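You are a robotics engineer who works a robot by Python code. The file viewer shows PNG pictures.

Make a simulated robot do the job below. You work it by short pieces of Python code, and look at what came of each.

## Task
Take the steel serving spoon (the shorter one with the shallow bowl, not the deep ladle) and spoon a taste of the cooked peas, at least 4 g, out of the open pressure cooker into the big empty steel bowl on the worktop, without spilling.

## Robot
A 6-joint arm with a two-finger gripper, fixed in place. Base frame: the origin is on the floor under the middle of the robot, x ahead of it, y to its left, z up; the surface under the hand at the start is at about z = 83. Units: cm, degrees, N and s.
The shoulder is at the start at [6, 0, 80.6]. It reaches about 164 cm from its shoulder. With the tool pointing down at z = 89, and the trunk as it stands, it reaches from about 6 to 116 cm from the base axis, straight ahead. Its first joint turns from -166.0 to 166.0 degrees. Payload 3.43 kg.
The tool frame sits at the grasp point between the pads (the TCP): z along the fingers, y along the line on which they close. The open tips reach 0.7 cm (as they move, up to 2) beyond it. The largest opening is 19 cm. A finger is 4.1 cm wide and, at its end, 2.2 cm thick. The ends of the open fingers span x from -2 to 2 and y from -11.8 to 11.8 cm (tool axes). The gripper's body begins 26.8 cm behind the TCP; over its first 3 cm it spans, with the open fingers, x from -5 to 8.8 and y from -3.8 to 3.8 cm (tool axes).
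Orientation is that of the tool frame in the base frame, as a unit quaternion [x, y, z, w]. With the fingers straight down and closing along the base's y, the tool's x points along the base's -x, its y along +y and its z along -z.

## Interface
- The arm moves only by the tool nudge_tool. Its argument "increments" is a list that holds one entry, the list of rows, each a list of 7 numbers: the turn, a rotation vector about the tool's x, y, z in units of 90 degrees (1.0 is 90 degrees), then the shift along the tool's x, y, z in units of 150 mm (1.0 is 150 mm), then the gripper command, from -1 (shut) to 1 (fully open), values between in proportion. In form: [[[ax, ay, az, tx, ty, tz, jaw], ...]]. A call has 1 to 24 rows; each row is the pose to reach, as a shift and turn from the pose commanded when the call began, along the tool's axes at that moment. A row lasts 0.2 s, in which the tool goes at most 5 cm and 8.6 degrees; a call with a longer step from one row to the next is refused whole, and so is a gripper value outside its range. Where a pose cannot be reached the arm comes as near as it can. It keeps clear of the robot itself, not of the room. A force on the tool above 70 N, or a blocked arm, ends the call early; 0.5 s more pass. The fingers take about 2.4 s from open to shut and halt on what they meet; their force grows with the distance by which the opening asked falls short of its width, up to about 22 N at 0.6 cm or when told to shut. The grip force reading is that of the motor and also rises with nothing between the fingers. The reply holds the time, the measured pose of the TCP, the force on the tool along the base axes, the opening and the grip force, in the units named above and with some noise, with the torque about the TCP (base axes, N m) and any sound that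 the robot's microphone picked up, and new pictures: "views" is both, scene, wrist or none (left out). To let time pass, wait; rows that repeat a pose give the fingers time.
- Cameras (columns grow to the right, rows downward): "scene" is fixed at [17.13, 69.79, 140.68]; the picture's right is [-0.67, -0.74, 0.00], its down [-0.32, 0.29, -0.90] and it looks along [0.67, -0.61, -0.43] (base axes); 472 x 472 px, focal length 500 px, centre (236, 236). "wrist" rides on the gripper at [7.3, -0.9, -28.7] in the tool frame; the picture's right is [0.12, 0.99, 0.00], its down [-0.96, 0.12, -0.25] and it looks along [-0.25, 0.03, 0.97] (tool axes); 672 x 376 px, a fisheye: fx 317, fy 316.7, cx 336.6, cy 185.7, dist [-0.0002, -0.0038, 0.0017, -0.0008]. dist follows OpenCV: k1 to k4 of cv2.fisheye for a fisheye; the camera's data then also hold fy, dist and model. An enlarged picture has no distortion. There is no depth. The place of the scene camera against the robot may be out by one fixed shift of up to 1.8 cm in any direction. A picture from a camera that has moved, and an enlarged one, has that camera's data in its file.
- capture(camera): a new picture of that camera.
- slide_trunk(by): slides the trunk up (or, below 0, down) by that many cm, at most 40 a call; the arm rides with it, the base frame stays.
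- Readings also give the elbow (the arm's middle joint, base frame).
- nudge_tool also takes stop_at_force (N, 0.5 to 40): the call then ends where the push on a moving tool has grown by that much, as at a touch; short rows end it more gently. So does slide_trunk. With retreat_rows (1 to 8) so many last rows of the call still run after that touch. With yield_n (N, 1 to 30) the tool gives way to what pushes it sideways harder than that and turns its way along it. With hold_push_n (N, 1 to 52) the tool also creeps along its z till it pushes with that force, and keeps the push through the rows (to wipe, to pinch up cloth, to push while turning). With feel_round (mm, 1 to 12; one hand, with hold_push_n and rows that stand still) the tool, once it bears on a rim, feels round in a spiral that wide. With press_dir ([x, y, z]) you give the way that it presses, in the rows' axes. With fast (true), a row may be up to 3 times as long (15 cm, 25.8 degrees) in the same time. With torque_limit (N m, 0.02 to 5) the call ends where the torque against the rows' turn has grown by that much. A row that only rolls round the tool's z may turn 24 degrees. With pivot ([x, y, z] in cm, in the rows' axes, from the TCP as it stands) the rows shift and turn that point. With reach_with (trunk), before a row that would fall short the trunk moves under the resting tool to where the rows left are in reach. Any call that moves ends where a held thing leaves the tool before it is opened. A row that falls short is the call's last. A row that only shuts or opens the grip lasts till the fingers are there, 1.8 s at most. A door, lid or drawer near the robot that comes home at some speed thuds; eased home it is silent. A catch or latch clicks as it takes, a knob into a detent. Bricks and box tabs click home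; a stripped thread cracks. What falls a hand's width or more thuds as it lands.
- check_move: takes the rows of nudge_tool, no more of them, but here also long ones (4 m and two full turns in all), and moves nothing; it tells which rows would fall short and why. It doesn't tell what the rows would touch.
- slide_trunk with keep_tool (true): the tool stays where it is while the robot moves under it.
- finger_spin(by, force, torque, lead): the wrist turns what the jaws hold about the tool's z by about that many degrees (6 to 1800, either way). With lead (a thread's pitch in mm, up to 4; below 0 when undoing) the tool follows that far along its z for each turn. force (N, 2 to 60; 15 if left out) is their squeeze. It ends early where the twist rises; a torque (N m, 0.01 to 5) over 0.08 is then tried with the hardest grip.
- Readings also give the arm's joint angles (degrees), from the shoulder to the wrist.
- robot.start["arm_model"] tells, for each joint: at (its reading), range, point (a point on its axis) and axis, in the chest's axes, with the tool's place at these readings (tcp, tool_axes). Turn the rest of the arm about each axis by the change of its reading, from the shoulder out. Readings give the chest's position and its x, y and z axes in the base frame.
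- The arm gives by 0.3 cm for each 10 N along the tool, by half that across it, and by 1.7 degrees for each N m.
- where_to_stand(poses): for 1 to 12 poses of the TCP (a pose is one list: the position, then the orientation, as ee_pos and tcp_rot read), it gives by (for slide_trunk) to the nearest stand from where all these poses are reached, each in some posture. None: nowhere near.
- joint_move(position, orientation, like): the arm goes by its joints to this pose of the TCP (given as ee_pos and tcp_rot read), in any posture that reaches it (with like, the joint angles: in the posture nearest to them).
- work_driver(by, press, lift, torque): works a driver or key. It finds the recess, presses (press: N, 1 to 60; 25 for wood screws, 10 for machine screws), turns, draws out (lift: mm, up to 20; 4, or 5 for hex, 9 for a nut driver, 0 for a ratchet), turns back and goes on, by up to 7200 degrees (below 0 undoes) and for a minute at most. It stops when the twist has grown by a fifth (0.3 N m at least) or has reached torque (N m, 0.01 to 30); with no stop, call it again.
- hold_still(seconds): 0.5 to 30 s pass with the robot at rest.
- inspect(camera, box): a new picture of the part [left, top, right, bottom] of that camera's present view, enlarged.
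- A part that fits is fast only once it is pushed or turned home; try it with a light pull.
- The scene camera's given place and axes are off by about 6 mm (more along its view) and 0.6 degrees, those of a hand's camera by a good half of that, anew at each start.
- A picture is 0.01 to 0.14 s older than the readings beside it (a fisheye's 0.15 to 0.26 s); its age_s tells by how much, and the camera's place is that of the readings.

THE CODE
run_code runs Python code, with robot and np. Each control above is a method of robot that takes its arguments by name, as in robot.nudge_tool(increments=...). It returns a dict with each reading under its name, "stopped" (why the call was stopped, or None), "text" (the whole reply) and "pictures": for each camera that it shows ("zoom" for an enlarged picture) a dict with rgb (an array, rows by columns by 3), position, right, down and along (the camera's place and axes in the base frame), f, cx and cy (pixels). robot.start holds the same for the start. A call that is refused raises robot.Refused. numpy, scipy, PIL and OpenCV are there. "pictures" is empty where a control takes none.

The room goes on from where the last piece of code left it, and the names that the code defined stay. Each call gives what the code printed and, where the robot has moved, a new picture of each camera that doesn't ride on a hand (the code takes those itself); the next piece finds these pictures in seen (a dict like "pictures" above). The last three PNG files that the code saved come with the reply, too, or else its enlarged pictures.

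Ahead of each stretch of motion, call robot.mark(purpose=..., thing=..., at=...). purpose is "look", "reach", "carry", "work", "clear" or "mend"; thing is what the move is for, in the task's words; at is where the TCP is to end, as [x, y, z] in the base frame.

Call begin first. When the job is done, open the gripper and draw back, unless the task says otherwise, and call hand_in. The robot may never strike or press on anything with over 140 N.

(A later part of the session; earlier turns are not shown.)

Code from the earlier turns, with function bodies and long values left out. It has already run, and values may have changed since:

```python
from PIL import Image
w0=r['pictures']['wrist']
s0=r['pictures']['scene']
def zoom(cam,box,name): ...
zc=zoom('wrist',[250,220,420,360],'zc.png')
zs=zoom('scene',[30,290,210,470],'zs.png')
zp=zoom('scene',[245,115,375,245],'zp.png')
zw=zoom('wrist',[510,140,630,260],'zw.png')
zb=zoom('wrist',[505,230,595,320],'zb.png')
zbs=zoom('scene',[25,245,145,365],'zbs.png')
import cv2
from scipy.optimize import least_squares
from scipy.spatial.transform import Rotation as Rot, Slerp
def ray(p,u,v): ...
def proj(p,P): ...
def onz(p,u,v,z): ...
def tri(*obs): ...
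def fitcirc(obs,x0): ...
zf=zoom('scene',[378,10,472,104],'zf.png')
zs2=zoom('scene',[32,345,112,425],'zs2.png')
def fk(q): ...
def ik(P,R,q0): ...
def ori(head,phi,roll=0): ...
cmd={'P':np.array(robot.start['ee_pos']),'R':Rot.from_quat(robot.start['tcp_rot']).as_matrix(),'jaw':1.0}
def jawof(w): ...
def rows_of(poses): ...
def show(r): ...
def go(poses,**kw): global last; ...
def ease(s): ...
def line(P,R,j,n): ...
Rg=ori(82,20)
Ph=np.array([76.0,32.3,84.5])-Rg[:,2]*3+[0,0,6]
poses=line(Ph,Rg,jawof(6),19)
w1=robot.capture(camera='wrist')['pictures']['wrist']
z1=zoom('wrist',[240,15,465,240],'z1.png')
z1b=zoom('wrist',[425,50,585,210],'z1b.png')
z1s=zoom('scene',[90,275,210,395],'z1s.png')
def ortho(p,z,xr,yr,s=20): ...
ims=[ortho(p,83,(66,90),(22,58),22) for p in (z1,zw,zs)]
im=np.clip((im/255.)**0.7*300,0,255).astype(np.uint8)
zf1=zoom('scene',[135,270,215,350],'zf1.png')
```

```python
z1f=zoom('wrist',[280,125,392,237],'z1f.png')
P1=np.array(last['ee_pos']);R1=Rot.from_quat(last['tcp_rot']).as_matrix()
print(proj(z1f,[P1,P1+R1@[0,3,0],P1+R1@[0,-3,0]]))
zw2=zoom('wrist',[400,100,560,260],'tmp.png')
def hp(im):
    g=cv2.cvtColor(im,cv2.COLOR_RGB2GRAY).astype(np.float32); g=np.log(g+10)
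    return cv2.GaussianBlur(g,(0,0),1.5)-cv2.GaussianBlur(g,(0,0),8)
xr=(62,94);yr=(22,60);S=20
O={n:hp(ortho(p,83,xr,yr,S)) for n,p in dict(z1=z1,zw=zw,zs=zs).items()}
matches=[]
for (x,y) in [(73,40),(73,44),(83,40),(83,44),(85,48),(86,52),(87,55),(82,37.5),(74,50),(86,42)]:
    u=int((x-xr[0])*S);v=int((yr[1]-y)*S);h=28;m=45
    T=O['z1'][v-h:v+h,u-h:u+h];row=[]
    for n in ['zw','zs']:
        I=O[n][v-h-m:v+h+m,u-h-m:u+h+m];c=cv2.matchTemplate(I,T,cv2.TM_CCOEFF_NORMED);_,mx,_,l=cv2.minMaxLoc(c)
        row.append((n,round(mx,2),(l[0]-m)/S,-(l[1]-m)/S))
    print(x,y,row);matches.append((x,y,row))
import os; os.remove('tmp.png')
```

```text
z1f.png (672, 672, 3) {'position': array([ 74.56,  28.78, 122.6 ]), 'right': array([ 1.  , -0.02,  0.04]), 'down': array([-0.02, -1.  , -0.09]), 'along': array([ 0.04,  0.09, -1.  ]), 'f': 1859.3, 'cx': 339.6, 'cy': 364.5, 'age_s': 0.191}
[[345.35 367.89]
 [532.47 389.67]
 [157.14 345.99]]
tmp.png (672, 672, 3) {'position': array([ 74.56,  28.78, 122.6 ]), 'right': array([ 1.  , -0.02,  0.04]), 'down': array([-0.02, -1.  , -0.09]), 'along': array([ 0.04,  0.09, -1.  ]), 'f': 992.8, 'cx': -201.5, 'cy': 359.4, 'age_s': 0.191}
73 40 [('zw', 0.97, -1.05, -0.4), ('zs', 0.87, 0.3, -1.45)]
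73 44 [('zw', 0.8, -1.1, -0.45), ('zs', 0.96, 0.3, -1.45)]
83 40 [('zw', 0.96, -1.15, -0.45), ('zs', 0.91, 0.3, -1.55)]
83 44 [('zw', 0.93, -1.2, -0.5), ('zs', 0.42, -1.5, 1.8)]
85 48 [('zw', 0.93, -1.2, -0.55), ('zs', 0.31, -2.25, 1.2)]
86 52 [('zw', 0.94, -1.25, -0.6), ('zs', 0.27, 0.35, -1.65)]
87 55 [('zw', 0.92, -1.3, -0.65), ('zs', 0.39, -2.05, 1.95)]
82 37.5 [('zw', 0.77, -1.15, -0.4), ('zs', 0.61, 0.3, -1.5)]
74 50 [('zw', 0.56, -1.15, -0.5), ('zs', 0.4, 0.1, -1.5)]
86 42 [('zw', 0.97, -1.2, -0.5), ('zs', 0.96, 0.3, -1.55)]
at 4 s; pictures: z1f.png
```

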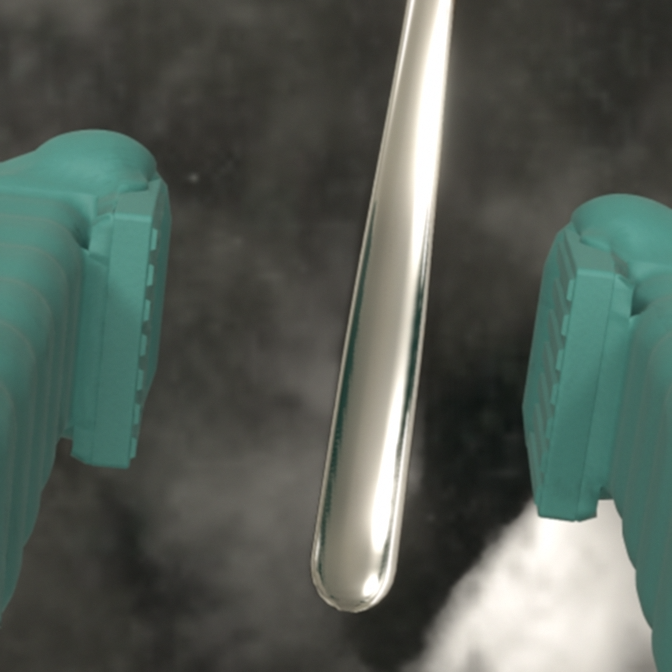

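```python
P0=np.array(robot.start['ee_pos']);R0=Rot.from_quat(robot.start['tcp_rot']).as_matrix()
def fix(p,c):
    sc=abs(p['position'][0]-17.13)<.01 and abs(p['position'][1]-69.79)<.01
    e=c[6:12] if sc else c[:6]
    M=np.c_[p['right'],p['down'],p['along']];q=dict(p)
    q['position']=p['position']+M@e[:3];M2=M@Rot.from_rotvec(np.radians(e[3:6])).as_matrix()
    q['right'],q['down'],q['along']=M2.T;return q
pairs=[]
for x,y,row in matches:
    for n,mx,dx,dy in row:
        if mx>.85:
            p={'zw':zw,'zs':zs}[n];pairs.append((z1,proj(z1,[x,y,83])[0],p,proj(p,[x+dx,y+dy,83])[0]))
pairs.append((w0,np.array([875/2-.25,279/2-.25]),s0,np.array([1033/3-.33,939/3-.33])))
rimw=[(129,320),(540,320),(335,148),(335,511),(180,210),(480,200),(190,450),(480,452)]
def circres(p,pts,c,r):
    a=np.linspace(0,2*np.pi,361);C=proj(p,np.c_[c[0]+r*np.cos(a),c[1]+r*np.sin(a),c[2]+0*a]);o=[]
    for q in pts:
        i=min(359,np.argmin(np.linalg.norm(C-q,axis=1)));t=C[i+1]-C[i];t/=np.linalg.norm(t);d=q-C[i];o.append(t[0]*d[1]-t[1]*d[0])
    return np.array(o)
def res(x):
    c=x[:12];zt=x[12];a,b,cc=x[13:16];b0,c0=x[16:18];o=[]
    o+=list(c[:3]/.25)+list(c[3:6]/.3)+list(c[6:9]/1.0)+list(c[9:12]/.5)+[(zt-83)/.4]
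    for p,u,q,v in pairs: o+=list((onz(fix(p,c),*u,zt)-onz(fix(q,c),*v,zt))[:2]/.15)
    for p,P,R,t,uv,s in [(z1f,P1,R1,(a,-b,cc),(153,222),4),(z1f,P1,R1,(-a,-b,cc),(130,460),4),(z1f,P1,R1,(a,b,cc),(577,272),4),(z1f,P1,R1,(-a,b,cc),(541,514),4),
        (zf1,P1,R1,(a,b,cc),(135,116),4),(zf1,P1,R1,(-a,b,cc),(247,116),4),(zf1,P1,R1,(a,-b,cc),(234,213),4),
        (zf,P0,R0,(-a,-b0,c0),(336,243),4),(zf,P0,R0,(a,-b0,c0),(423,249),4),(w0,P0,R0,(a,-b0,c0),(477/2,305/2),2),(w0,P0,R0,(-a,-b0,c0),(470/2,393/2),2)]:
        o+=list((proj(fix(p,c),P+R@np.array(t))[0]-uv)/s)
    o+=list(circres(fix(zc,c),rimw,x[18:21],x[21])/3)+list(circres(fix(zp,c),[(87,124),(394,138),(240,91),(240,170),(150,160),(330,165)],x[18:21],x[21])/3)
    o+=list(circres(fix(zb,c),[(405,275),(290,179),(240,423),(160,238),(350,378)],x[22:25],x[25])/2)
    o+=list(circres(fix(z1b,c),[(59,370),(484,390),(260,172),(290,595),(125,225),(425,540)],x[22:25],x[25])/2)
    o+=list(circres(fix(zbs,c),[(45,210),(417,160),(275,88),(190,278),(120,125),(340,243)],x[22:25],x[25])/2)
    return np.array(o)
s=least_squares(res,np.r_[np.zeros(12),83,1.7,3,-1.5,9,-2.5,92,-22.6,107.5,10,95.5,37,91.5,8.4]);cal=s.x[:12]
print(s.x,np.abs(s.fun).max(),np.sqrt(np.mean(s.fun**2)));print(np.sqrt(np.diag(np.linalg.inv(s.jac.T@s.jac))))
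F=lambda p:fix(p,cal)
E,_=r_=tri((F(z1),288,627),(F(zw),67,314),(F(z1s),424,289));print('end',r_)
N,_=r_=tri((F(z1),341,238),(F(zw),286,376),(F(zs2),366,197));print('neck',r_)
T,_=r_=tri((F(z1),362,78),(F(zw),379,396),(F(zs2),55,300));print('tip',r_)
ax=(T-E)*[1,1,0];ax/=np.linalg.norm(ax);nx=np.array([ax[1],-ax[0],0]);print('heading',np.degrees(np.arctan2(ax[1],ax[0])))
for u,v in [(400,293),(350,310),(300,325),(250,336),(200,349),(150,361),(100,374),(60,386),(30,398)]:
    o,d=ray(F(z1s),u,v);X=o+d*((E-o)@nx)/(d@nx);print(X,round((X-E)@ax,1))
```

```text
[  0.01   0.48   0.28  -0.39  -0.19  -0.07   0.4    0.4    0.61   0.01
  -0.57  -0.15  83.25   1.8    3.01  -2.72   8.67  -3.33  93.45 -22.66
 106.9   10.14  96.15  37.08  90.69   8.54] 1.914168697665743 0.5272550496147055
[0.05 0.11 0.2  0.14 0.08 0.14 0.34 0.43 0.26 0.23 0.21 0.12 0.26 0.03
 0.04 0.26 0.15 0.28 0.15 0.09 0.28 0.07 0.14 0.12 0.26 0.05]
end (array([76.06, 26.4 , 83.28]), [0.01, 0.2, 0.21])
neck (array([78.91, 44.82, 85.16]), [0.05, 0.05, 0.01])
tip (array([79.92, 52.73, 85.59]), [0.28, 0.39, 0.23])
heading 81.66081775123628
[76.21 27.44 83.36] 1.0
[76.58 29.95 83.52] 3.6
[76.93 32.38 83.78] 6.0
[77.28 34.72 84.24] 8.4
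[77.61 36.99 84.59] 10.7
[77.93 39.2  84.97] 12.9
[78.25 41.34 85.3 ] 15.1
[78.49 43.02 85.47] 16.8
[78.68 44.28 85.45] 18.1
at 4 s; pictures: none, as the robot has not moved
```

```python
PHI0=8; HEAD0=81.6
Rg=ori(HEAD0,PHI0); Pg=E+ax*10.2; Pg[2]=85.3; print(Pg)
robot.mark(purpose='reach',thing='steel serving spoon',at=[float(v) for v in Pg])
r=go(line(Pg+[0,0,1.2],Rg,jawof(4),6))
r=go(line(Pg,Rg,jawof(4),5),stop_at_force=3)
z2=zoom('wrist',[225,0,465,240],'z2.png')
z2s=zoom('scene',[95,325,175,405],'z2s.png')
```

```text
[77.54 36.49 85.3 ]
time: 6.2
ee_pos: [77.37, 36.55, 86.36]
tcp_rot: [0.754, 0.653, 0.053, -0.048]
wrist_force: [0.6, -0.4, 0.5]
torque: [0.01, 0.03, 0.0]
opening: 3.9
finger_force: 0.0
joint angles: [-23.5, 20.1, 0.0, 95.6, 8.1, 60.4, 117.9]
elbow: [32.43, 11.32, 145.45]
joints allow a turn about the tool's z of: [50.0, -290.0]
trunk travel left (down, up): [-18.1, 5.9]
chest position: [0.03, 0.02, 80.57]
chest axes: [[1.0, 0.0, -0.0001], [0.0, 1.0, -0.0002], [0.0001, 0.0002, 1.0]]
err [-0.17  0.06 -0.14] [0.22 0.15 0.2 ]
time: 7.5
ee_pos: [77.45, 36.45, 85.29]
tcp_rot: [0.754, 0.653, 0.053, -0.048]
wrist_force: [-0.2, -0.4, 0.0]
torque: [0.01, 0.04, -0.01]
opening: 3.9
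finger_force: 0.0
joint angles: [-23.3, 20.4, 0.0, 96.2, 8.2, 59.4, 117.6]
elbow: [32.65, 11.61, 145.33]
joints allow a turn about the tool's z of: [50.0, -290.0]
trunk travel left (down, up): [-18.1, 5.9]
chest position: [0.03, 0.02, 80.57]
chest axes: [[1.0, 0.0, -0.0002], [0.0, 1.0, -0.0001], [0.0002, 0.0001, 1.0]]
err [-0.09 -0.04 -0.01] [0.22 0.15 0.2 ]
z2.png (672, 672, 3) {'position': array([ 77.14,  39.67, 114.77]), 'right': array([ 1.  , -0.03,  0.01]), 'down': array([-0.03, -0.99,  0.11]), 'along': array([ 0.01, -0.11, -0.99]), 'f': 737.0, 'cx': 309.3, 'cy': 530.4, 'age_s': 0.206}
z2s.png (472, 472, 3) {'position': array([ 17.13,  69.79, 140.68]), 'right': array([-0.67, -0.74,  0.  ]), 'down': array([-0.32,  0.29, -0.9 ]), 'along': array([ 0.67, -0.61, -0.43]), 'f': 2949.0, 'cx': 831.9, 'cy': -525.1, 'age_s': 0.124}
at 8 s; pictures: scene, z2.png, z2s.png
```

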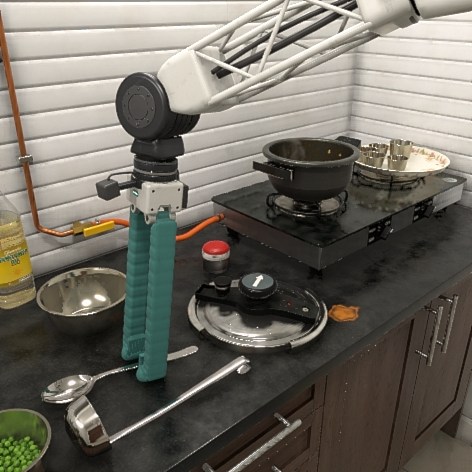

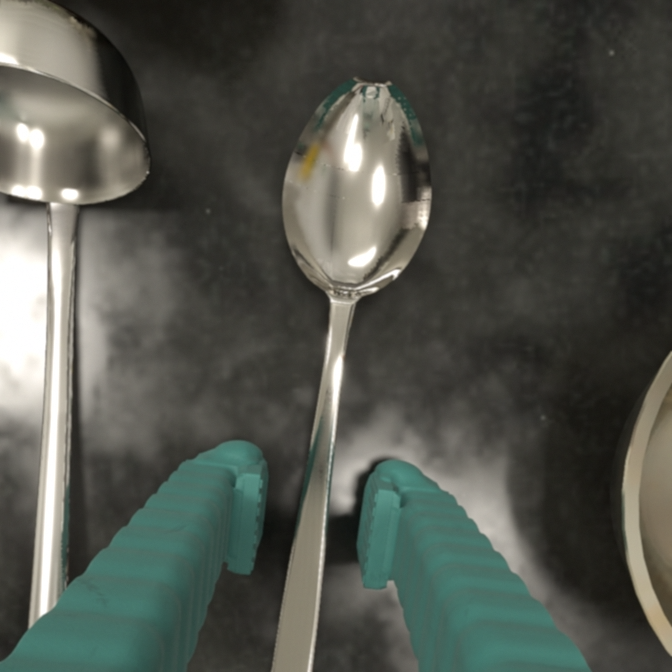

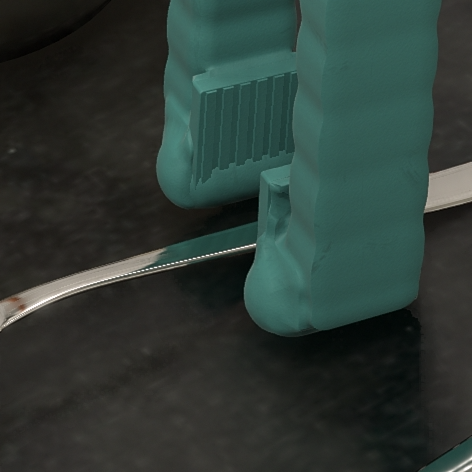

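```python
P2=np.array(last['ee_pos']);R2=Rot.from_quat(last['tcp_rot']).as_matrix()
def ontooly(p,u,v,y,P,R):
    o,d=ray(F(p),u,v);X=o+d*((P+R[:,1]*y-o)@R[:,1])/(d@R[:,1]);return X,R.T@(X-P)
for n,u,v,y in [('outer bottom',310,331,-4.0),('outer bottom',415,298,-4.0),('pad top',200,93,1.95),('rib end',197,183,1.95),('inner bottom',200,208,2.3),('near pad top',260,175,-1.95),('handle',250,235,0),('handle',170,253,0)]:
    print(n,*ontooly(z2s,u,v,y,P2,R2))
print(tri((F(z2),343,299),(F(z1),341,238),(F(zs2),366,197)),tri((F(z2),372,80),(F(z1),362,78),(F(zs2),55,300)))
print('speck',tri((F(z2),611,52),(F(z1),547,69)),tri((F(z2),543,418),(F(z1),507,345)))
```

```text
outer bottom [73.66 38.23 84.19] [ 1.05 -4.    1.28]
outer bottom [73.21 35.11 83.82] [-2.12 -4.    1.19]
pad top [79.61 37.68 88.55] [ 1.97  1.95 -3.02]
rib end [79.65 38.07 85.55] [1.93 1.95 0.01]
inner bottom [79.98 37.9  84.37] [1.65 2.3  1.16]
near pad top [75.73 38.14 88.23] [ 1.83 -1.95 -2.7 ]
handle [77.62 37.65 84.71] [1.12 0.   0.74]
handle [77.96 39.97 85.16] [3.51 0.   0.63]
(array([78.92, 44.79, 85.16]), [0.06, 0.04, 0.02]) (array([80.18, 52.67, 85.47]), [0.14, 0.04, 0.17])
speck (array([89.76, 54.17, 83.81]), [0.09, 0.09]) (array([87.26, 40.03, 83.46]), [0.01, 0.01])
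at 8 s; pictures: none, as the robot has not moved
```

```python
robot.mark(purpose='reach',thing='steel serving spoon',at=[float(v) for v in Pg-[0,0,0.8]])
r=go([(Pg-[0,0,0.12*i],Rg,jawof(4)) for i in range(1,9)],stop_at_force=2.5)
```

```text
time: 8.7
ee_pos: [77.68, 36.33, 85.22]
tcp_rot: [0.754, 0.653, 0.053, -0.047]
wrist_force: [0.1, -0.7, 0.4]
torque: [-0.06, -0.03, -0.03]
opening: 3.9
finger_force: 0.1
joint angles: [-23.4, 20.5, 0.0, 96.3, 8.2, 59.2, 117.7]
elbow: [32.76, 11.63, 145.39]
joints allow a turn about the tool's z of: [50.0, -290.0]
trunk travel left (down, up): [-18.1, 5.9]
chest position: [0.02, 0.02, 80.57]
chest axes: [[1.0, 0.0, -0.0001], [0.0, 1.0, -0.0002], [0.0001, 0.0002, 1.0]]
stopped in row 3: the force on the tool changed by as much as was asked; the commanded pose now lies on the row's line, as far along as the tool got
err [ 0.14 -0.16  0.88] [0.14 0.08 0.19]
at 9 s; pictures: scene
```

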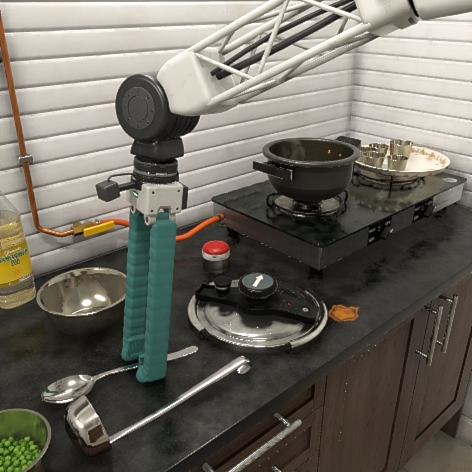

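```python
cmd['P']=np.array([Pg[0],Pg[1],85.2]);cmd['R']=Rg
Pg=np.array([Pg[0],Pg[1],85.25])
robot.mark(purpose='reach',thing='steel serving spoon',at=[float(v) for v in Pg])
r=go([(Pg,Rg,-1)]*2)
Pgm=np.array(last['ee_pos']);Rgm=Rot.from_quat(last['tcp_rot']).as_matrix()
z3=zoom('wrist',[225,0,465,240],'z3.png')
z3s=zoom('scene',[35,295,205,465],'z3s.png')
```

```text
time: 10.0
ee_pos: [77.59, 36.4, 85.44]
tcp_rot: [0.755, 0.652, 0.053, -0.046]
wrist_force: [0.3, 0.2, 3.4]
torque: [-0.01, 0.01, -0.01]
opening: 1.16
finger_force: 22.2
joint angles: [-23.4, 20.4, 0.0, 96.2, 8.1, 59.3, 117.8]
elbow: [33.21, 11.66, 145.51]
joints allow a turn about the tool's z of: [50.0, -290.0]
trunk travel left (down, up): [-18.1, 5.9]
chest position: [0.02, 0.02, 80.58]
chest axes: [[1.0, -0.0001, 0.0], [0.0001, 1.0, -0.0001], [0.0, 0.0001, 1.0]]
err [ 0.05 -0.09  0.19] [0.05 0.01 0.03]
z3.png (672, 672, 3) {'position': array([ 77.  ,  39.73, 114.68]), 'right': array([ 1.  , -0.03,  0.02]), 'down': array([-0.03, -0.99,  0.11]), 'along': array([ 0.01, -0.11, -0.99]), 'f': 737.0, 'cx': 309.3, 'cy': 530.4, 'age_s': 0.216}
z3s.png (472, 472, 3) {'position': array([ 17.13,  69.79, 140.68]), 'right': array([-0.67, -0.74,  0.  ]), 'down': array([-0.32,  0.29, -0.9 ]), 'along': array([ 0.67, -0.61, -0.43]), 'f': 1387.8, 'cx': 558.1, 'cy': -163.8, 'age_s': 0.101}
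at 10 s; pictures: scene, z3.png, z3s.png
```

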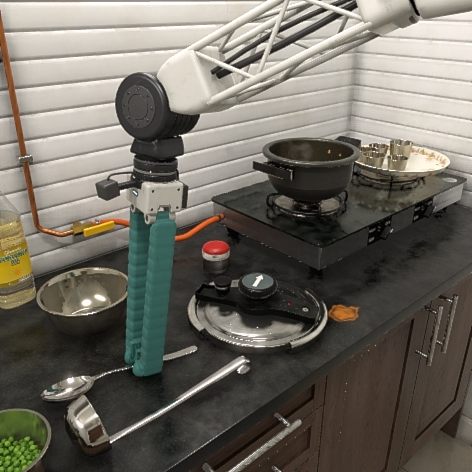

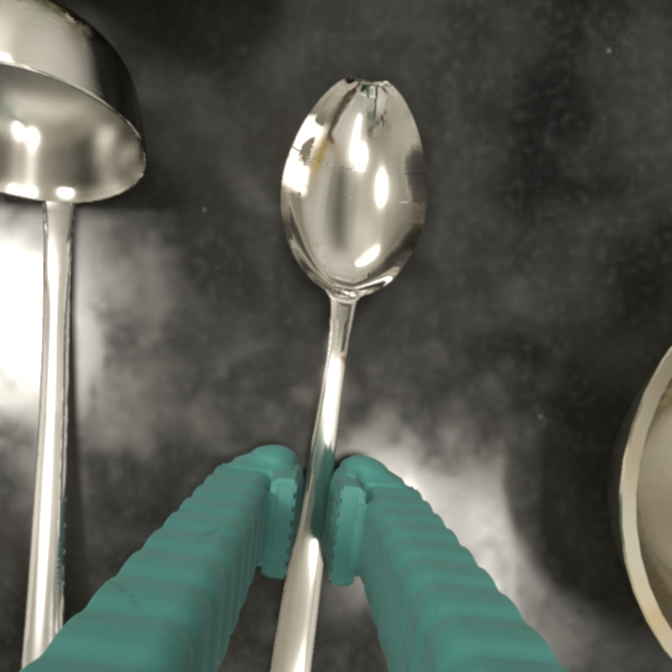

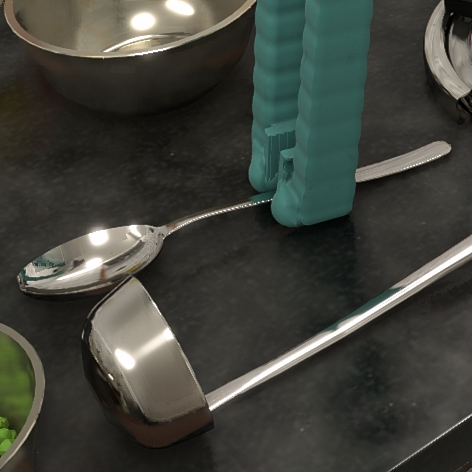

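```python
z3b=zoom('scene',[32,345,112,425],'z3b.png')
z3f=zoom('wrist',[280,130,392,242],'z3f.png')
z3h=zoom('scene',[120,325,200,405],'z3h.png')
```

```text
z3b.png (472, 472, 3) {'position': array([ 17.13,  69.79, 140.68]), 'right': array([-0.67, -0.74,  0.  ]), 'down': array([-0.32,  0.29, -0.9 ]), 'along': array([ 0.67, -0.61, -0.43]), 'f': 2949.0, 'cx': 1203.6, 'cy': -643.1, 'age_s': 0.101}
z3f.png (672, 672, 3) {'position': array([ 77.  ,  39.73, 114.68]), 'right': array([ 1.  , -0.03,  0.02]), 'down': array([-0.03, -0.99,  0.11]), 'along': array([ 0.01, -0.11, -0.99]), 'f': 1859.3, 'cx': 339.6, 'cy': 333.8, 'age_s': 0.216}
z3h.png (472, 472, 3) {'position': array([ 17.13,  69.79, 140.68]), 'right': array([-0.67, -0.74,  0.  ]), 'down': array([-0.32,  0.29, -0.9 ]), 'along': array([ 0.67, -0.61, -0.43]), 'f': 2949.0, 'cx': 684.4, 'cy': -525.1, 'age_s': 0.101}
at 10 s; pictures: z3b.png, z3f.png, z3h.png
```

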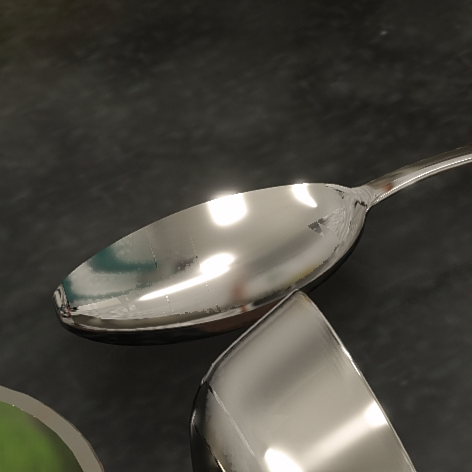

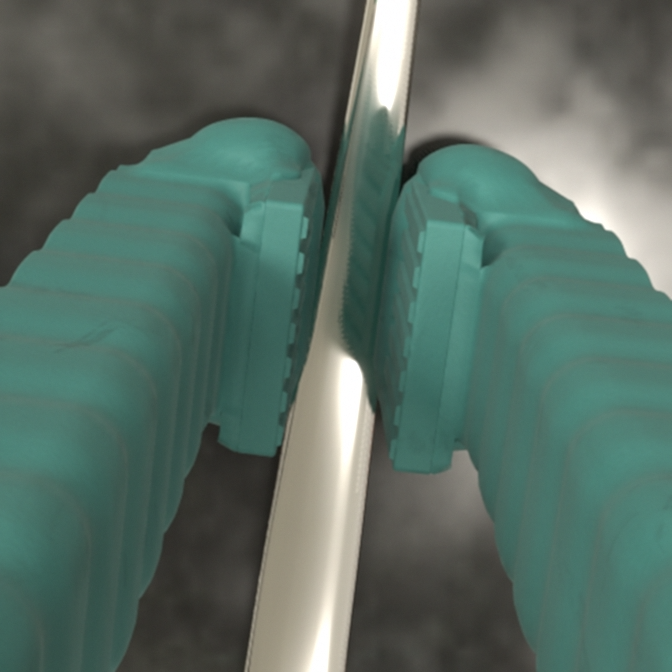

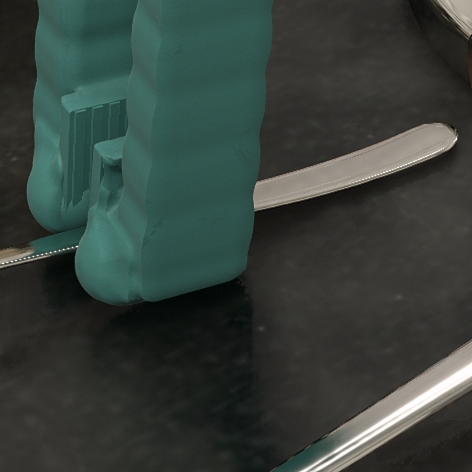

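```python
Pl=Pg+[0,-0.5,6]
robot.mark(purpose='carry',thing='steel serving spoon',at=[float(v) for v in Pl])
r=go(line(Pl,Rg,-1,5))
z4=zoom('wrist',[225,0,465,240],'z4.png')
z4s=zoom('scene',[30,270,200,440],'z4s.png')
z4b=zoom('scene',[27,315,107,395],'z4b.png')
```

```text
time: 10.9
ee_pos: [77.59, 36.24, 88.22]
tcp_rot: [0.755, 0.652, 0.054, -0.046]
wrist_force: [-0.2, 0.4, 0.2]
torque: [-0.04, -0.01, 0.01]
opening: 0.01
finger_force: 21.0
joint angles: [-23.3, 19.6, 0.0, 94.2, 7.9, 62.2, 118.1]
elbow: [31.83, 10.97, 145.48]
joints allow a turn about the tool's z of: [50.0, -290.0]
trunk travel left (down, up): [-18.1, 5.9]
chest position: [0.03, 0.02, 80.57]
chest axes: [[1.0, 0.0001, -0.0001], [-0.0001, 1.0, -0.0002], [0.0001, 0.0002, 1.0]]
stopped in row 3: the held thing left the tool; the commanded pose is now the measured one
err [ 0.05  0.25 -3.03] [ 0.13 -0.07  0.02]
z4.png (672, 672, 3) {'position': array([ 77.04,  39.63, 117.8 ]), 'right': array([ 1.  , -0.03,  0.02]), 'down': array([-0.03, -0.99,  0.11]), 'along': array([ 0.01, -0.11, -0.99]), 'f': 737.0, 'cx': 309.3, 'cy': 530.4, 'age_s': 0.197}
z4s.png (472, 472, 3) {'position': array([ 17.13,  69.79, 140.68]), 'right': array([-0.67, -0.74,  0.  ]), 'down': array([-0.32,  0.29, -0.9 ]), 'along': array([ 0.67, -0.61, -0.43]), 'f': 1387.8, 'cx': 572.0, 'cy': -94.4, 'age_s': 0.115}
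z4b.png (472, 472, 3) {'position': array([ 17.13,  69.79, 140.68]), 'right': array([-0.67, -0.74,  0.  ]), 'down': array([-0.32,  0.29, -0.9 ]), 'along': array([ 0.67, -0.61, -0.43]), 'f': 2949.0, 'cx': 1233.1, 'cy': -466.1, 'age_s': 0.115}
at 11 s; pictures: scene, z4.png, z4s.png, z4b.png
```

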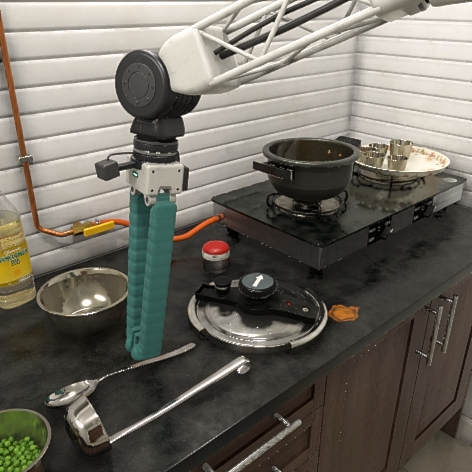

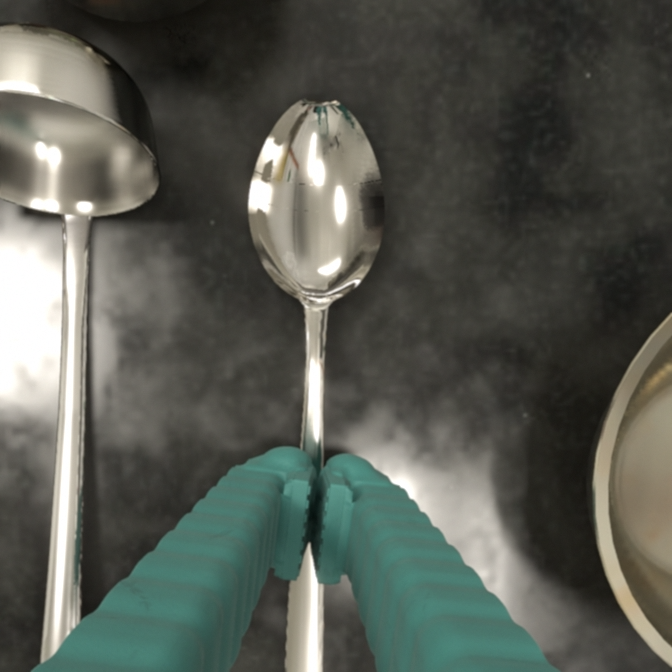

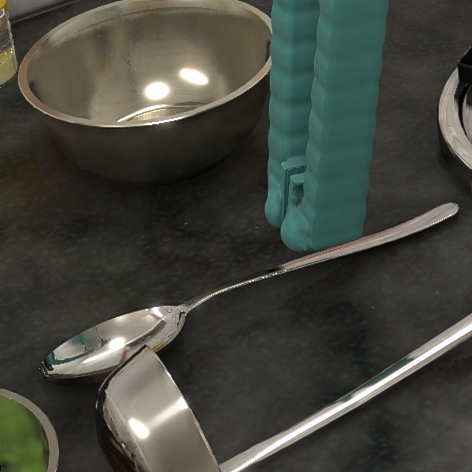

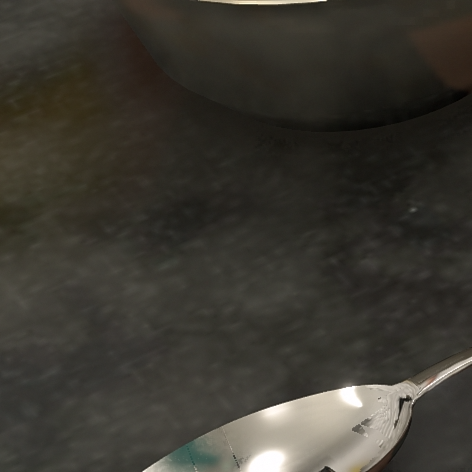

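```python
z5=zoom('wrist',[215,0,475,260],'z5.png')
z5f=zoom('scene',[110,305,189,384],'z5f.png')
z5s=zoom('scene',[35,290,205,460],'z5s.png')
Image.fromarray(z5f['rgb']).resize((944,944),Image.LANCZOS).save('z5f.png')
Image.fromarray(z5s['rgb']).resize((944,944),Image.LANCZOS).save('z5s.png')
```

```text
z5.png (672, 672, 3) {'position': array([ 77.04,  39.63, 117.8 ]), 'right': array([ 1.  , -0.03,  0.02]), 'down': array([-0.03, -0.99,  0.11]), 'along': array([ 0.01, -0.11, -0.99]), 'f': 673.0, 'cx': 311.1, 'cy': 492.0, 'age_s': 0.197}
z5f.png (472, 472, 3) {'position': array([ 17.13,  69.79, 140.68]), 'right': array([-0.67, -0.74,  0.  ]), 'down': array([-0.32,  0.29, -0.9 ]), 'along': array([ 0.67, -0.61, -0.43]), 'f': 2986.3, 'cx': 752.8, 'cy': -412.3, 'age_s': 0.115}
z5s.png (472, 472, 3) {'position': array([ 17.13,  69.79, 140.68]), 'right': array([-0.67, -0.74,  0.  ]), 'down': array([-0.32,  0.29, -0.9 ]), 'along': array([ 0.67, -0.61, -0.43]), 'f': 1387.8, 'cx': 558.1, 'cy': -149.9, 'age_s': 0.115}
at 11 s; pictures: z5.png, z5f.png, z5s.png
```

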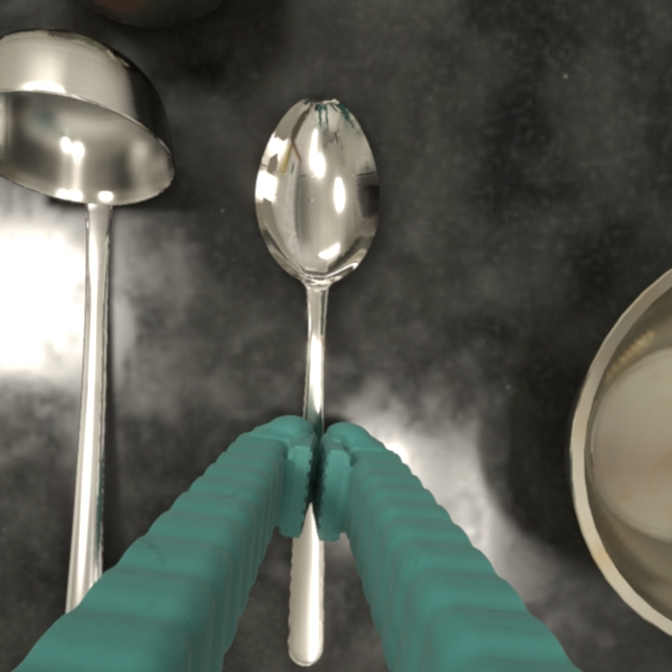

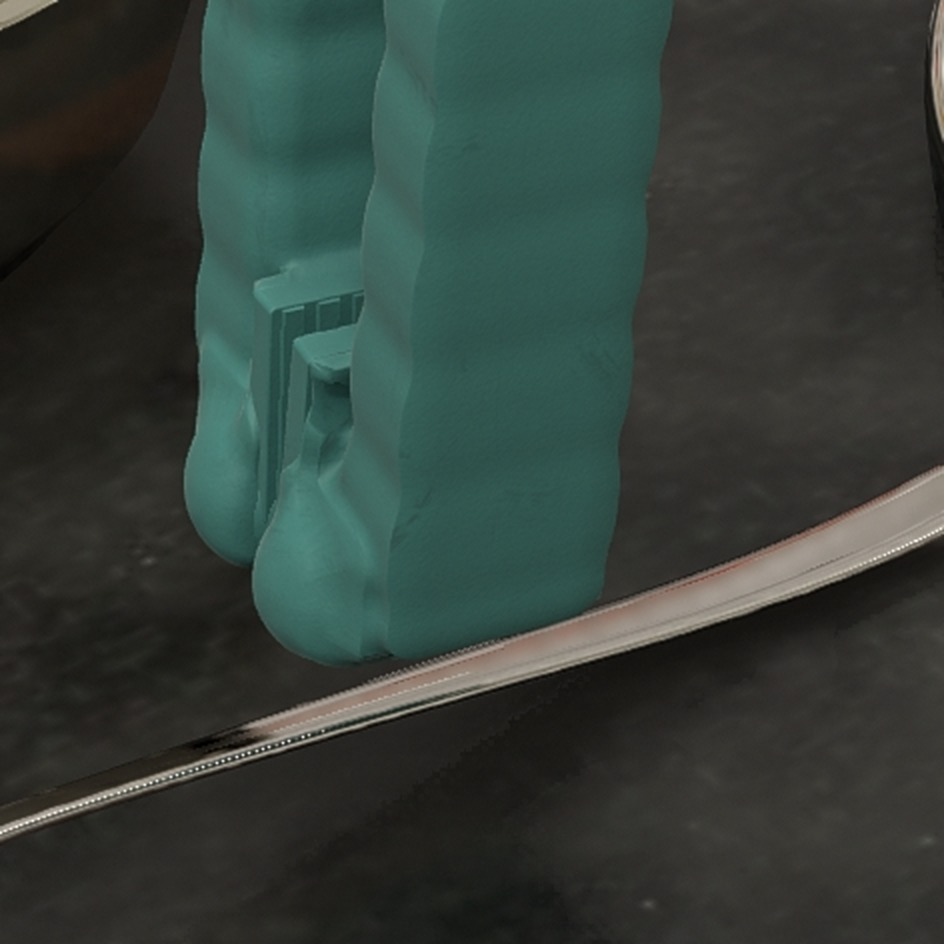

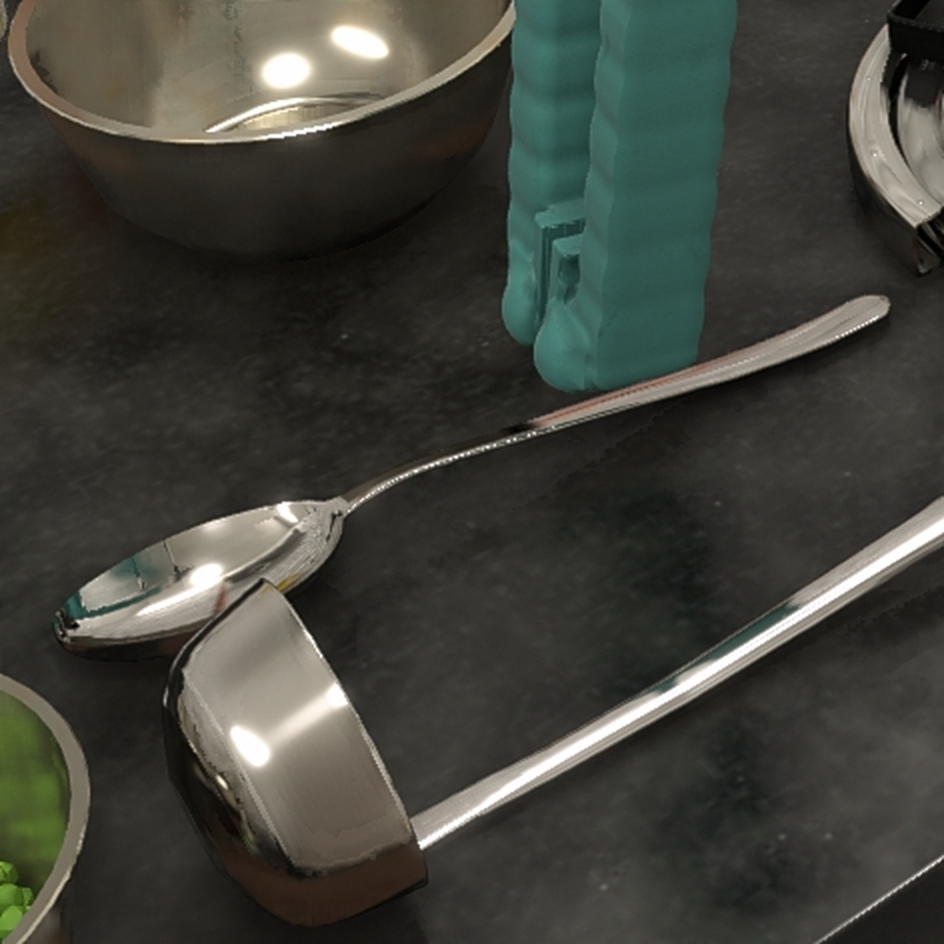

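```python
P5=np.array(last['ee_pos']);R5=Rot.from_quat(last['tcp_rot']).as_matrix()
E5,_=r_=tri((F(z5),305,666),(F(z5s),889/2,303/2));print('end',r_)
N5,_=r_=tri((F(z5),317,287),(F(z5s),345/2,505/2));print('neck',r_)
T5,_=r_=tri((F(z5),321,99),(F(z5s),57/2,625/2));print('tip',r_)
print('old',tri((F(z1),288,627),(F(z1s),424,289)))
ax5=(T5-E5)*[1,1,0];ax5/=np.linalg.norm(ax5);nx5=np.array([ax5[1],-ax5[0],0]);print('heading',np.degrees(np.arctan2(ax5[1],ax5[0])))
for (u,v),(uw,vw) in [((340/2,580/2),(288,441)),((268/2,485/2),(347,447))]:
    X,e=tri((F(z5f),u,v),(F(z5),uw,vw));print('bulge',R5.T@(X-P5),e)
for u,v in [(850,314),(800,338),(750,356),(700,372),(600,405),(520,432),(450,455),(400,474),(360,496)]:
    o,d=ray(F(z5s),u/2,v/2);X=o+d*((E5-o)@nx5)/(d@nx5);print(X,round((X-E5)@ax5,1))
# rim outline from the first lie, then pose fit for the new lie
rim=[(372,79),(392,84),(412,110),(426,150),(431,195),(422,240),(400,275),(370,293),(343,297),(318,286),(297,260),(284,220),(285,175),(300,135),(325,98),(352,79)]
N0=np.array([78.92,44.79,85.16]);T0=np.array([80.18,52.67,85.47])
rim3=np.array([onz(F(z2),u,v,85.16+0.31*(299-v)/220) for u,v in rim])
B0=np.c_[ax,-nx,[0,0,1]];rimL=(rim3-N0)@B0;print(rimL)
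def drawrim(p,pts,sc=2,c=(255,0,0),im=None):
    if im is None: im=cv2.resize(p['rgb'],None,fx=sc,fy=sc,interpolation=cv2.INTER_CUBIC)
    for u,v in proj(F(p),pts): cv2.circle(im,(int(sc*u),int(sc*v)),2,c,-1)
    return im
z5b=robot.inspect(camera='scene',box=[32,345,112,425])['pictures']['zoom']
a5=(T5-N5)/np.linalg.norm(T5-N5);b5=np.cross([0,0,1],a5);b5/=np.linalg.norm(b5);B5=np.c_[a5,b5,np.cross(a5,b5)]@Rot.from_euler('y',2.2,degrees=True).as_matrix()
im=None
for ro,c in [(0,(255,0,0)),(15,(0,255,0))]:
    im=drawrim(z5b,N5+(Rot.from_euler('x',ro,degrees=True).apply(rimL))@B5.T,c=c,im=im)
Image.fromarray(np.hstack([drawrim(zs2,rim3),im])).save('ov.png')
```

```text
end (array([76.87, 26.08, 83.42]), [0.08, 0.08])
neck (array([77.84, 44.92, 85.41]), [0.1, 0.1])
tip (array([78.24, 53.03, 85.83]), [0.04, 0.04])
old (array([76.02, 26.33, 83.11]), [0.09, 0.09])
heading 87.09456638178395
bulge [ 1.47 -1.46  0.47] [0.06, 0.06]
bulge [1.46 1.14 0.56] [0.1, 0.1]
[76.95 27.67 83.71] 1.6
[77.05 29.58 83.7 ] 3.5
[77.14 31.43 83.91] 5.4
[77.23 33.22 84.2 ] 7.2
[77.41 36.68 84.71] 10.6
[77.54 39.32 85.08] 13.3
[77.65 41.55 85.42] 15.5
[77.73 43.11 85.56] 17.1
[77.8  44.36 85.44] 18.3
[[ 7.88 -0.04  0.31]
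 [ 7.8  -0.8   0.3 ]
 [ 7.   -1.67  0.27]
 [ 5.69 -2.39  0.21]
 [ 4.13 -2.81  0.15]
 [ 2.47 -2.71  0.08]
 [ 1.09 -2.05  0.03]
 [ 0.29 -0.99  0.01]
 [ 0.01  0.03  0.  ]
 [ 0.3   1.04  0.02]
 [ 1.16  1.96  0.05]
 [ 2.54  2.63  0.11]
 [ 4.15  2.77  0.17]
 [ 5.62  2.38  0.23]
 [ 7.01  1.61  0.28]
 [ 7.78  0.7   0.31]]
at 11 s; pictures: ov.png
```

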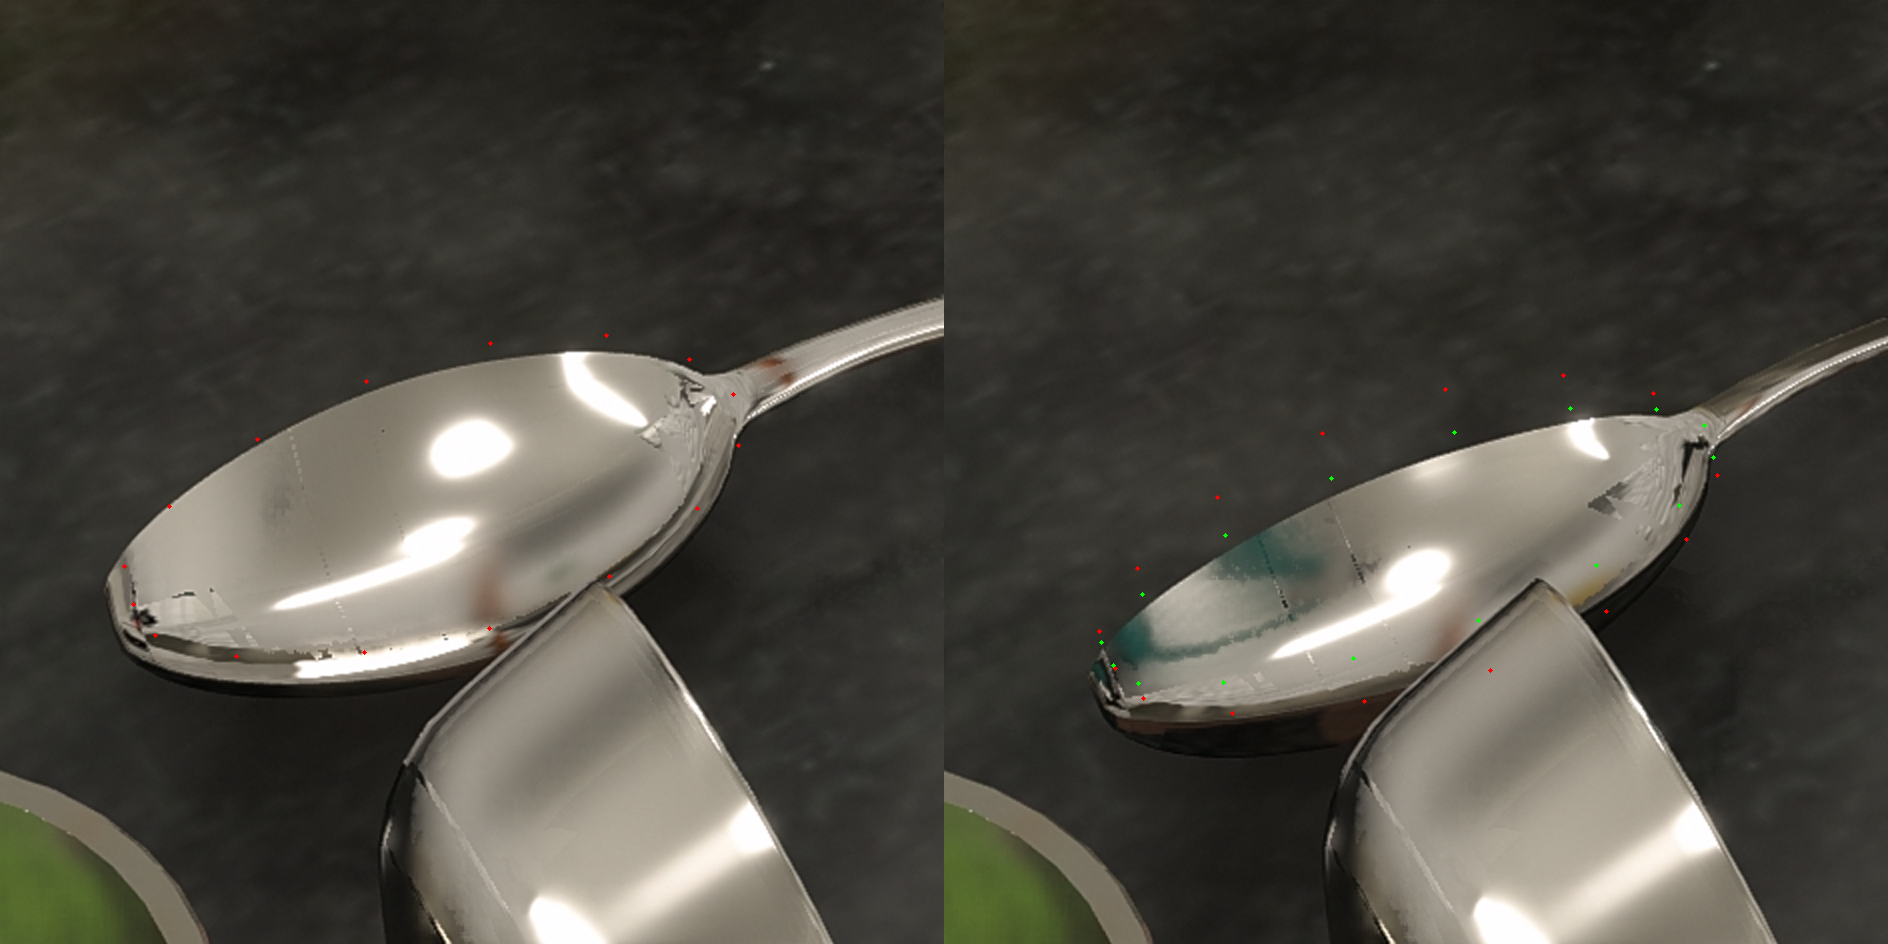

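```python
cmd['P']=P5.copy();cmd['R']=R5.copy()
PHI0=4;HEAD0=87.1
Rg=ori(HEAD0,PHI0);Pg=E5+ax5*14.9-nx5*0.3;Pg[2]=85.3;print(Pg)
robot.mark(purpose='mend',thing='steel serving spoon',at=[float(v) for v in Pg])
sl=Slerp([0,1],Rot.from_matrix([cmd['R'],Rg]))
hs=[.1,.3,.5,.7,.87,.97,1,1,1,1];vs=[0,0,0,.05,.2,.45,.7,.87,.96,1]
poses=[(np.r_[(P5+(Pg-P5)*h)[:2],P5[2]+(Pg[2]-P5[2])*v],sl(h).as_matrix(),jawof(3.5)) for h,v in zip(hs,vs)]
r=go(poses)
z6=zoom('wrist',[235,35,445,245],'z6.png')
z6s=zoom('scene',[38,310,168,440],'z6s.png')
Image.fromarray(z6s['rgb']).resize((944,944),Image.LANCZOS).save('z6s.png')
```

```text
[77.32 40.97 85.3 ]
time: 13.3
ee_pos: [77.2, 41.03, 85.32]
tcp_rot: [0.724, 0.689, 0.024, -0.024]
wrist_force: [0.2, -0.4, 0.5]
torque: [-0.02, -0.04, 0.02]
opening: 3.49
finger_force: 0.1
joint angles: [-28.2, 23.2, 0.0, 91.3, 3.8, 63.7, 119.3]
elbow: [34.75, 15.37, 143.74]
joints allow a turn about the tool's z of: [50.0, -290.0]
trunk travel left (down, up): [-18.1, 5.9]
chest position: [0.03, 0.03, 80.57]
chest axes: [[1.0, 0.0, -0.0001], [0.0, 1.0, -0.0002], [0.0001, 0.0002, 1.0]]
err [-0.12  0.06  0.02] [-0.11  0.1   0.07]
z6.png (672, 672, 3) {'position': array([ 76.61,  46.4 , 114.42]), 'right': array([1.  , 0.07, 0.01]), 'down': array([ 0.07, -0.98,  0.18]), 'along': array([ 0.02, -0.18, -0.98]), 'f': 898.0, 'cx': 324.0, 'cy': 489.3, 'age_s': 0.218}
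z6s.png (472, 472, 3) {'position': array([ 17.13,  69.79, 140.68]), 'right': array([-0.67, -0.74,  0.  ]), 'down': array([-0.32,  0.29, -0.9 ]), 'along': array([ 0.67, -0.61, -0.43]), 'f': 1814.8, 'cx': 718.9, 'cy': -268.7, 'age_s': 0.103}
at 13 s; pictures: scene, z6.png, z6s.png
```

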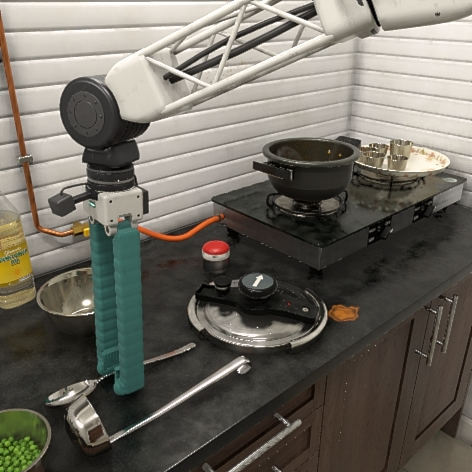

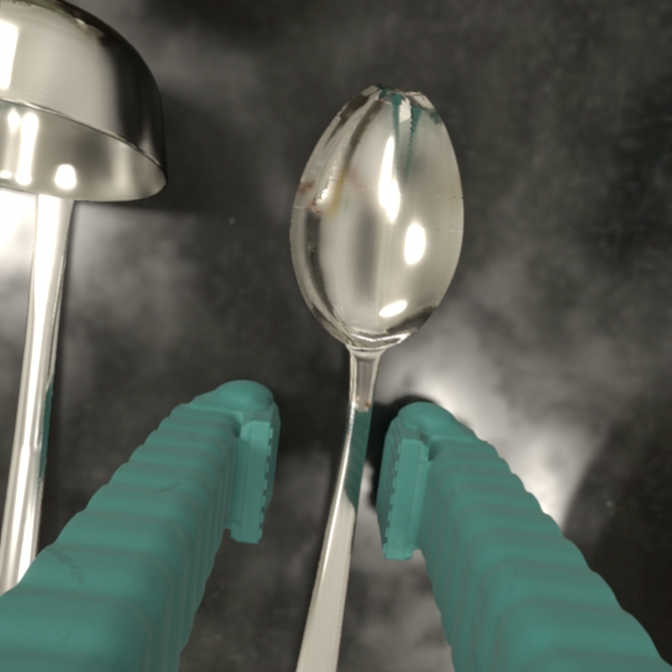

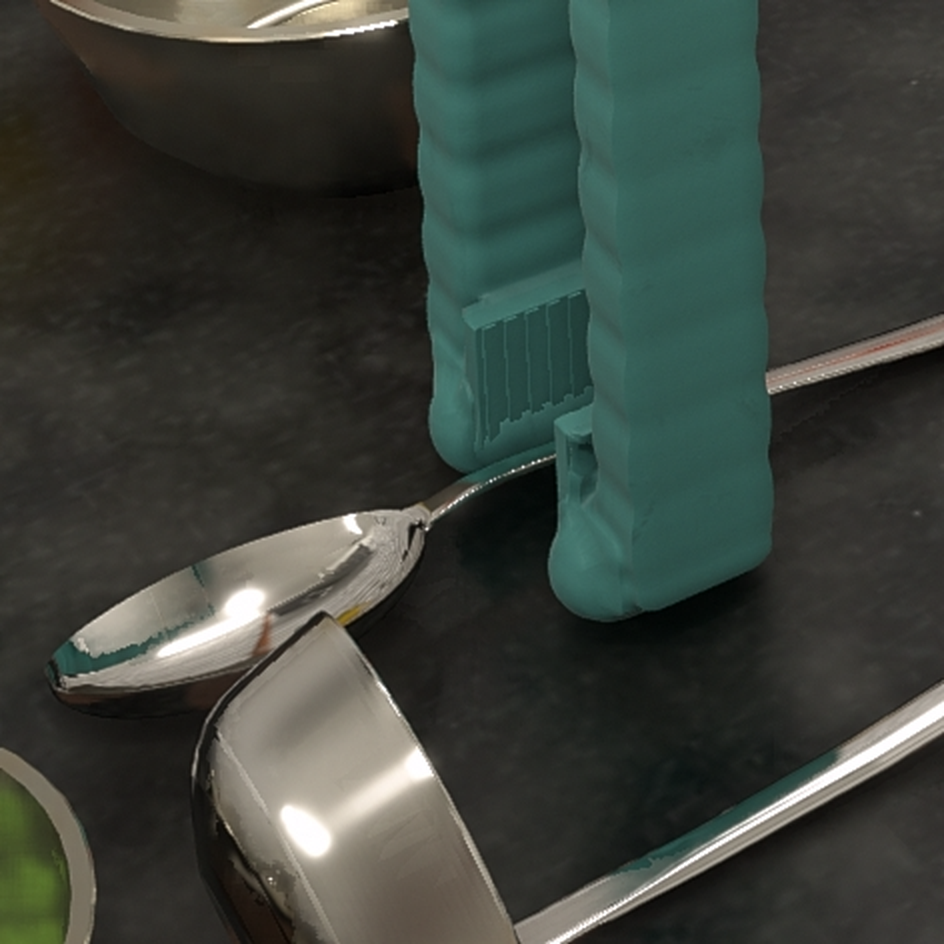

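```python
Pg=Pg+nx5*0.15;Pg[2]=85.2
robot.mark(purpose='mend',thing='steel serving spoon',at=[float(v) for v in Pg])
r=go([(Pg,Rg,jawof(w)) for w in (2.4,1.9,1.4,0,0)])
z7=zoom('wrist',[235,35,445,245],'z7.png')
z7s=zoom('scene',[38,310,168,440],'z7s.png')
Image.fromarray(z7s['rgb']).resize((944,944),Image.LANCZOS).save('z7s.png')
P7=np.array(last['ee_pos']);R7=Rot.from_quat(last['tcp_rot']).as_matrix()
```

```text
time: 14.8
ee_pos: [77.46, 41.06, 85.4]
tcp_rot: [0.724, 0.689, 0.024, -0.024]
wrist_force: [-0.5, -0.1, 0.6]
mean force: [-0.06, -0.15, 0.51]
torque: [-0.01, -0.01, -0.02]
opening: 0.96
finger_force: 22.0
joint angles: [-28.1, 23.4, 0.0, 91.1, 3.8, 63.8, 119.3]
elbow: [34.52, 15.48, 143.4]
joints allow a turn about the tool's z of: [50.0, -290.0]
trunk travel left (down, up): [-18.1, 5.9]
chest position: [0.02, 0.02, 80.58]
chest axes: [[1.0, 0.0, -0.0001], [0.0, 1.0, -0.0002], [0.0001, 0.0002, 1.0]]
err [-0.01  0.09  0.2 ] [-0.11  0.1   0.07]
z7.png (672, 672, 3) {'position': array([ 77.01,  46.49, 114.32]), 'right': array([1.  , 0.07, 0.  ]), 'down': array([ 0.07, -0.98,  0.18]), 'along': array([ 0.01, -0.18, -0.98]), 'f': 898.0, 'cx': 324.0, 'cy': 489.3, 'age_s': 0.212}
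z7s.png (472, 472, 3) {'position': array([ 17.13,  69.79, 140.68]), 'right': array([-0.67, -0.74,  0.  ]), 'down': array([-0.32,  0.29, -0.9 ]), 'along': array([ 0.67, -0.61, -0.43]), 'f': 1814.8, 'cx': 718.9, 'cy': -268.7, 'age_s': 0.13}
at 15 s; pictures: scene, z7.png, z7s.png
```

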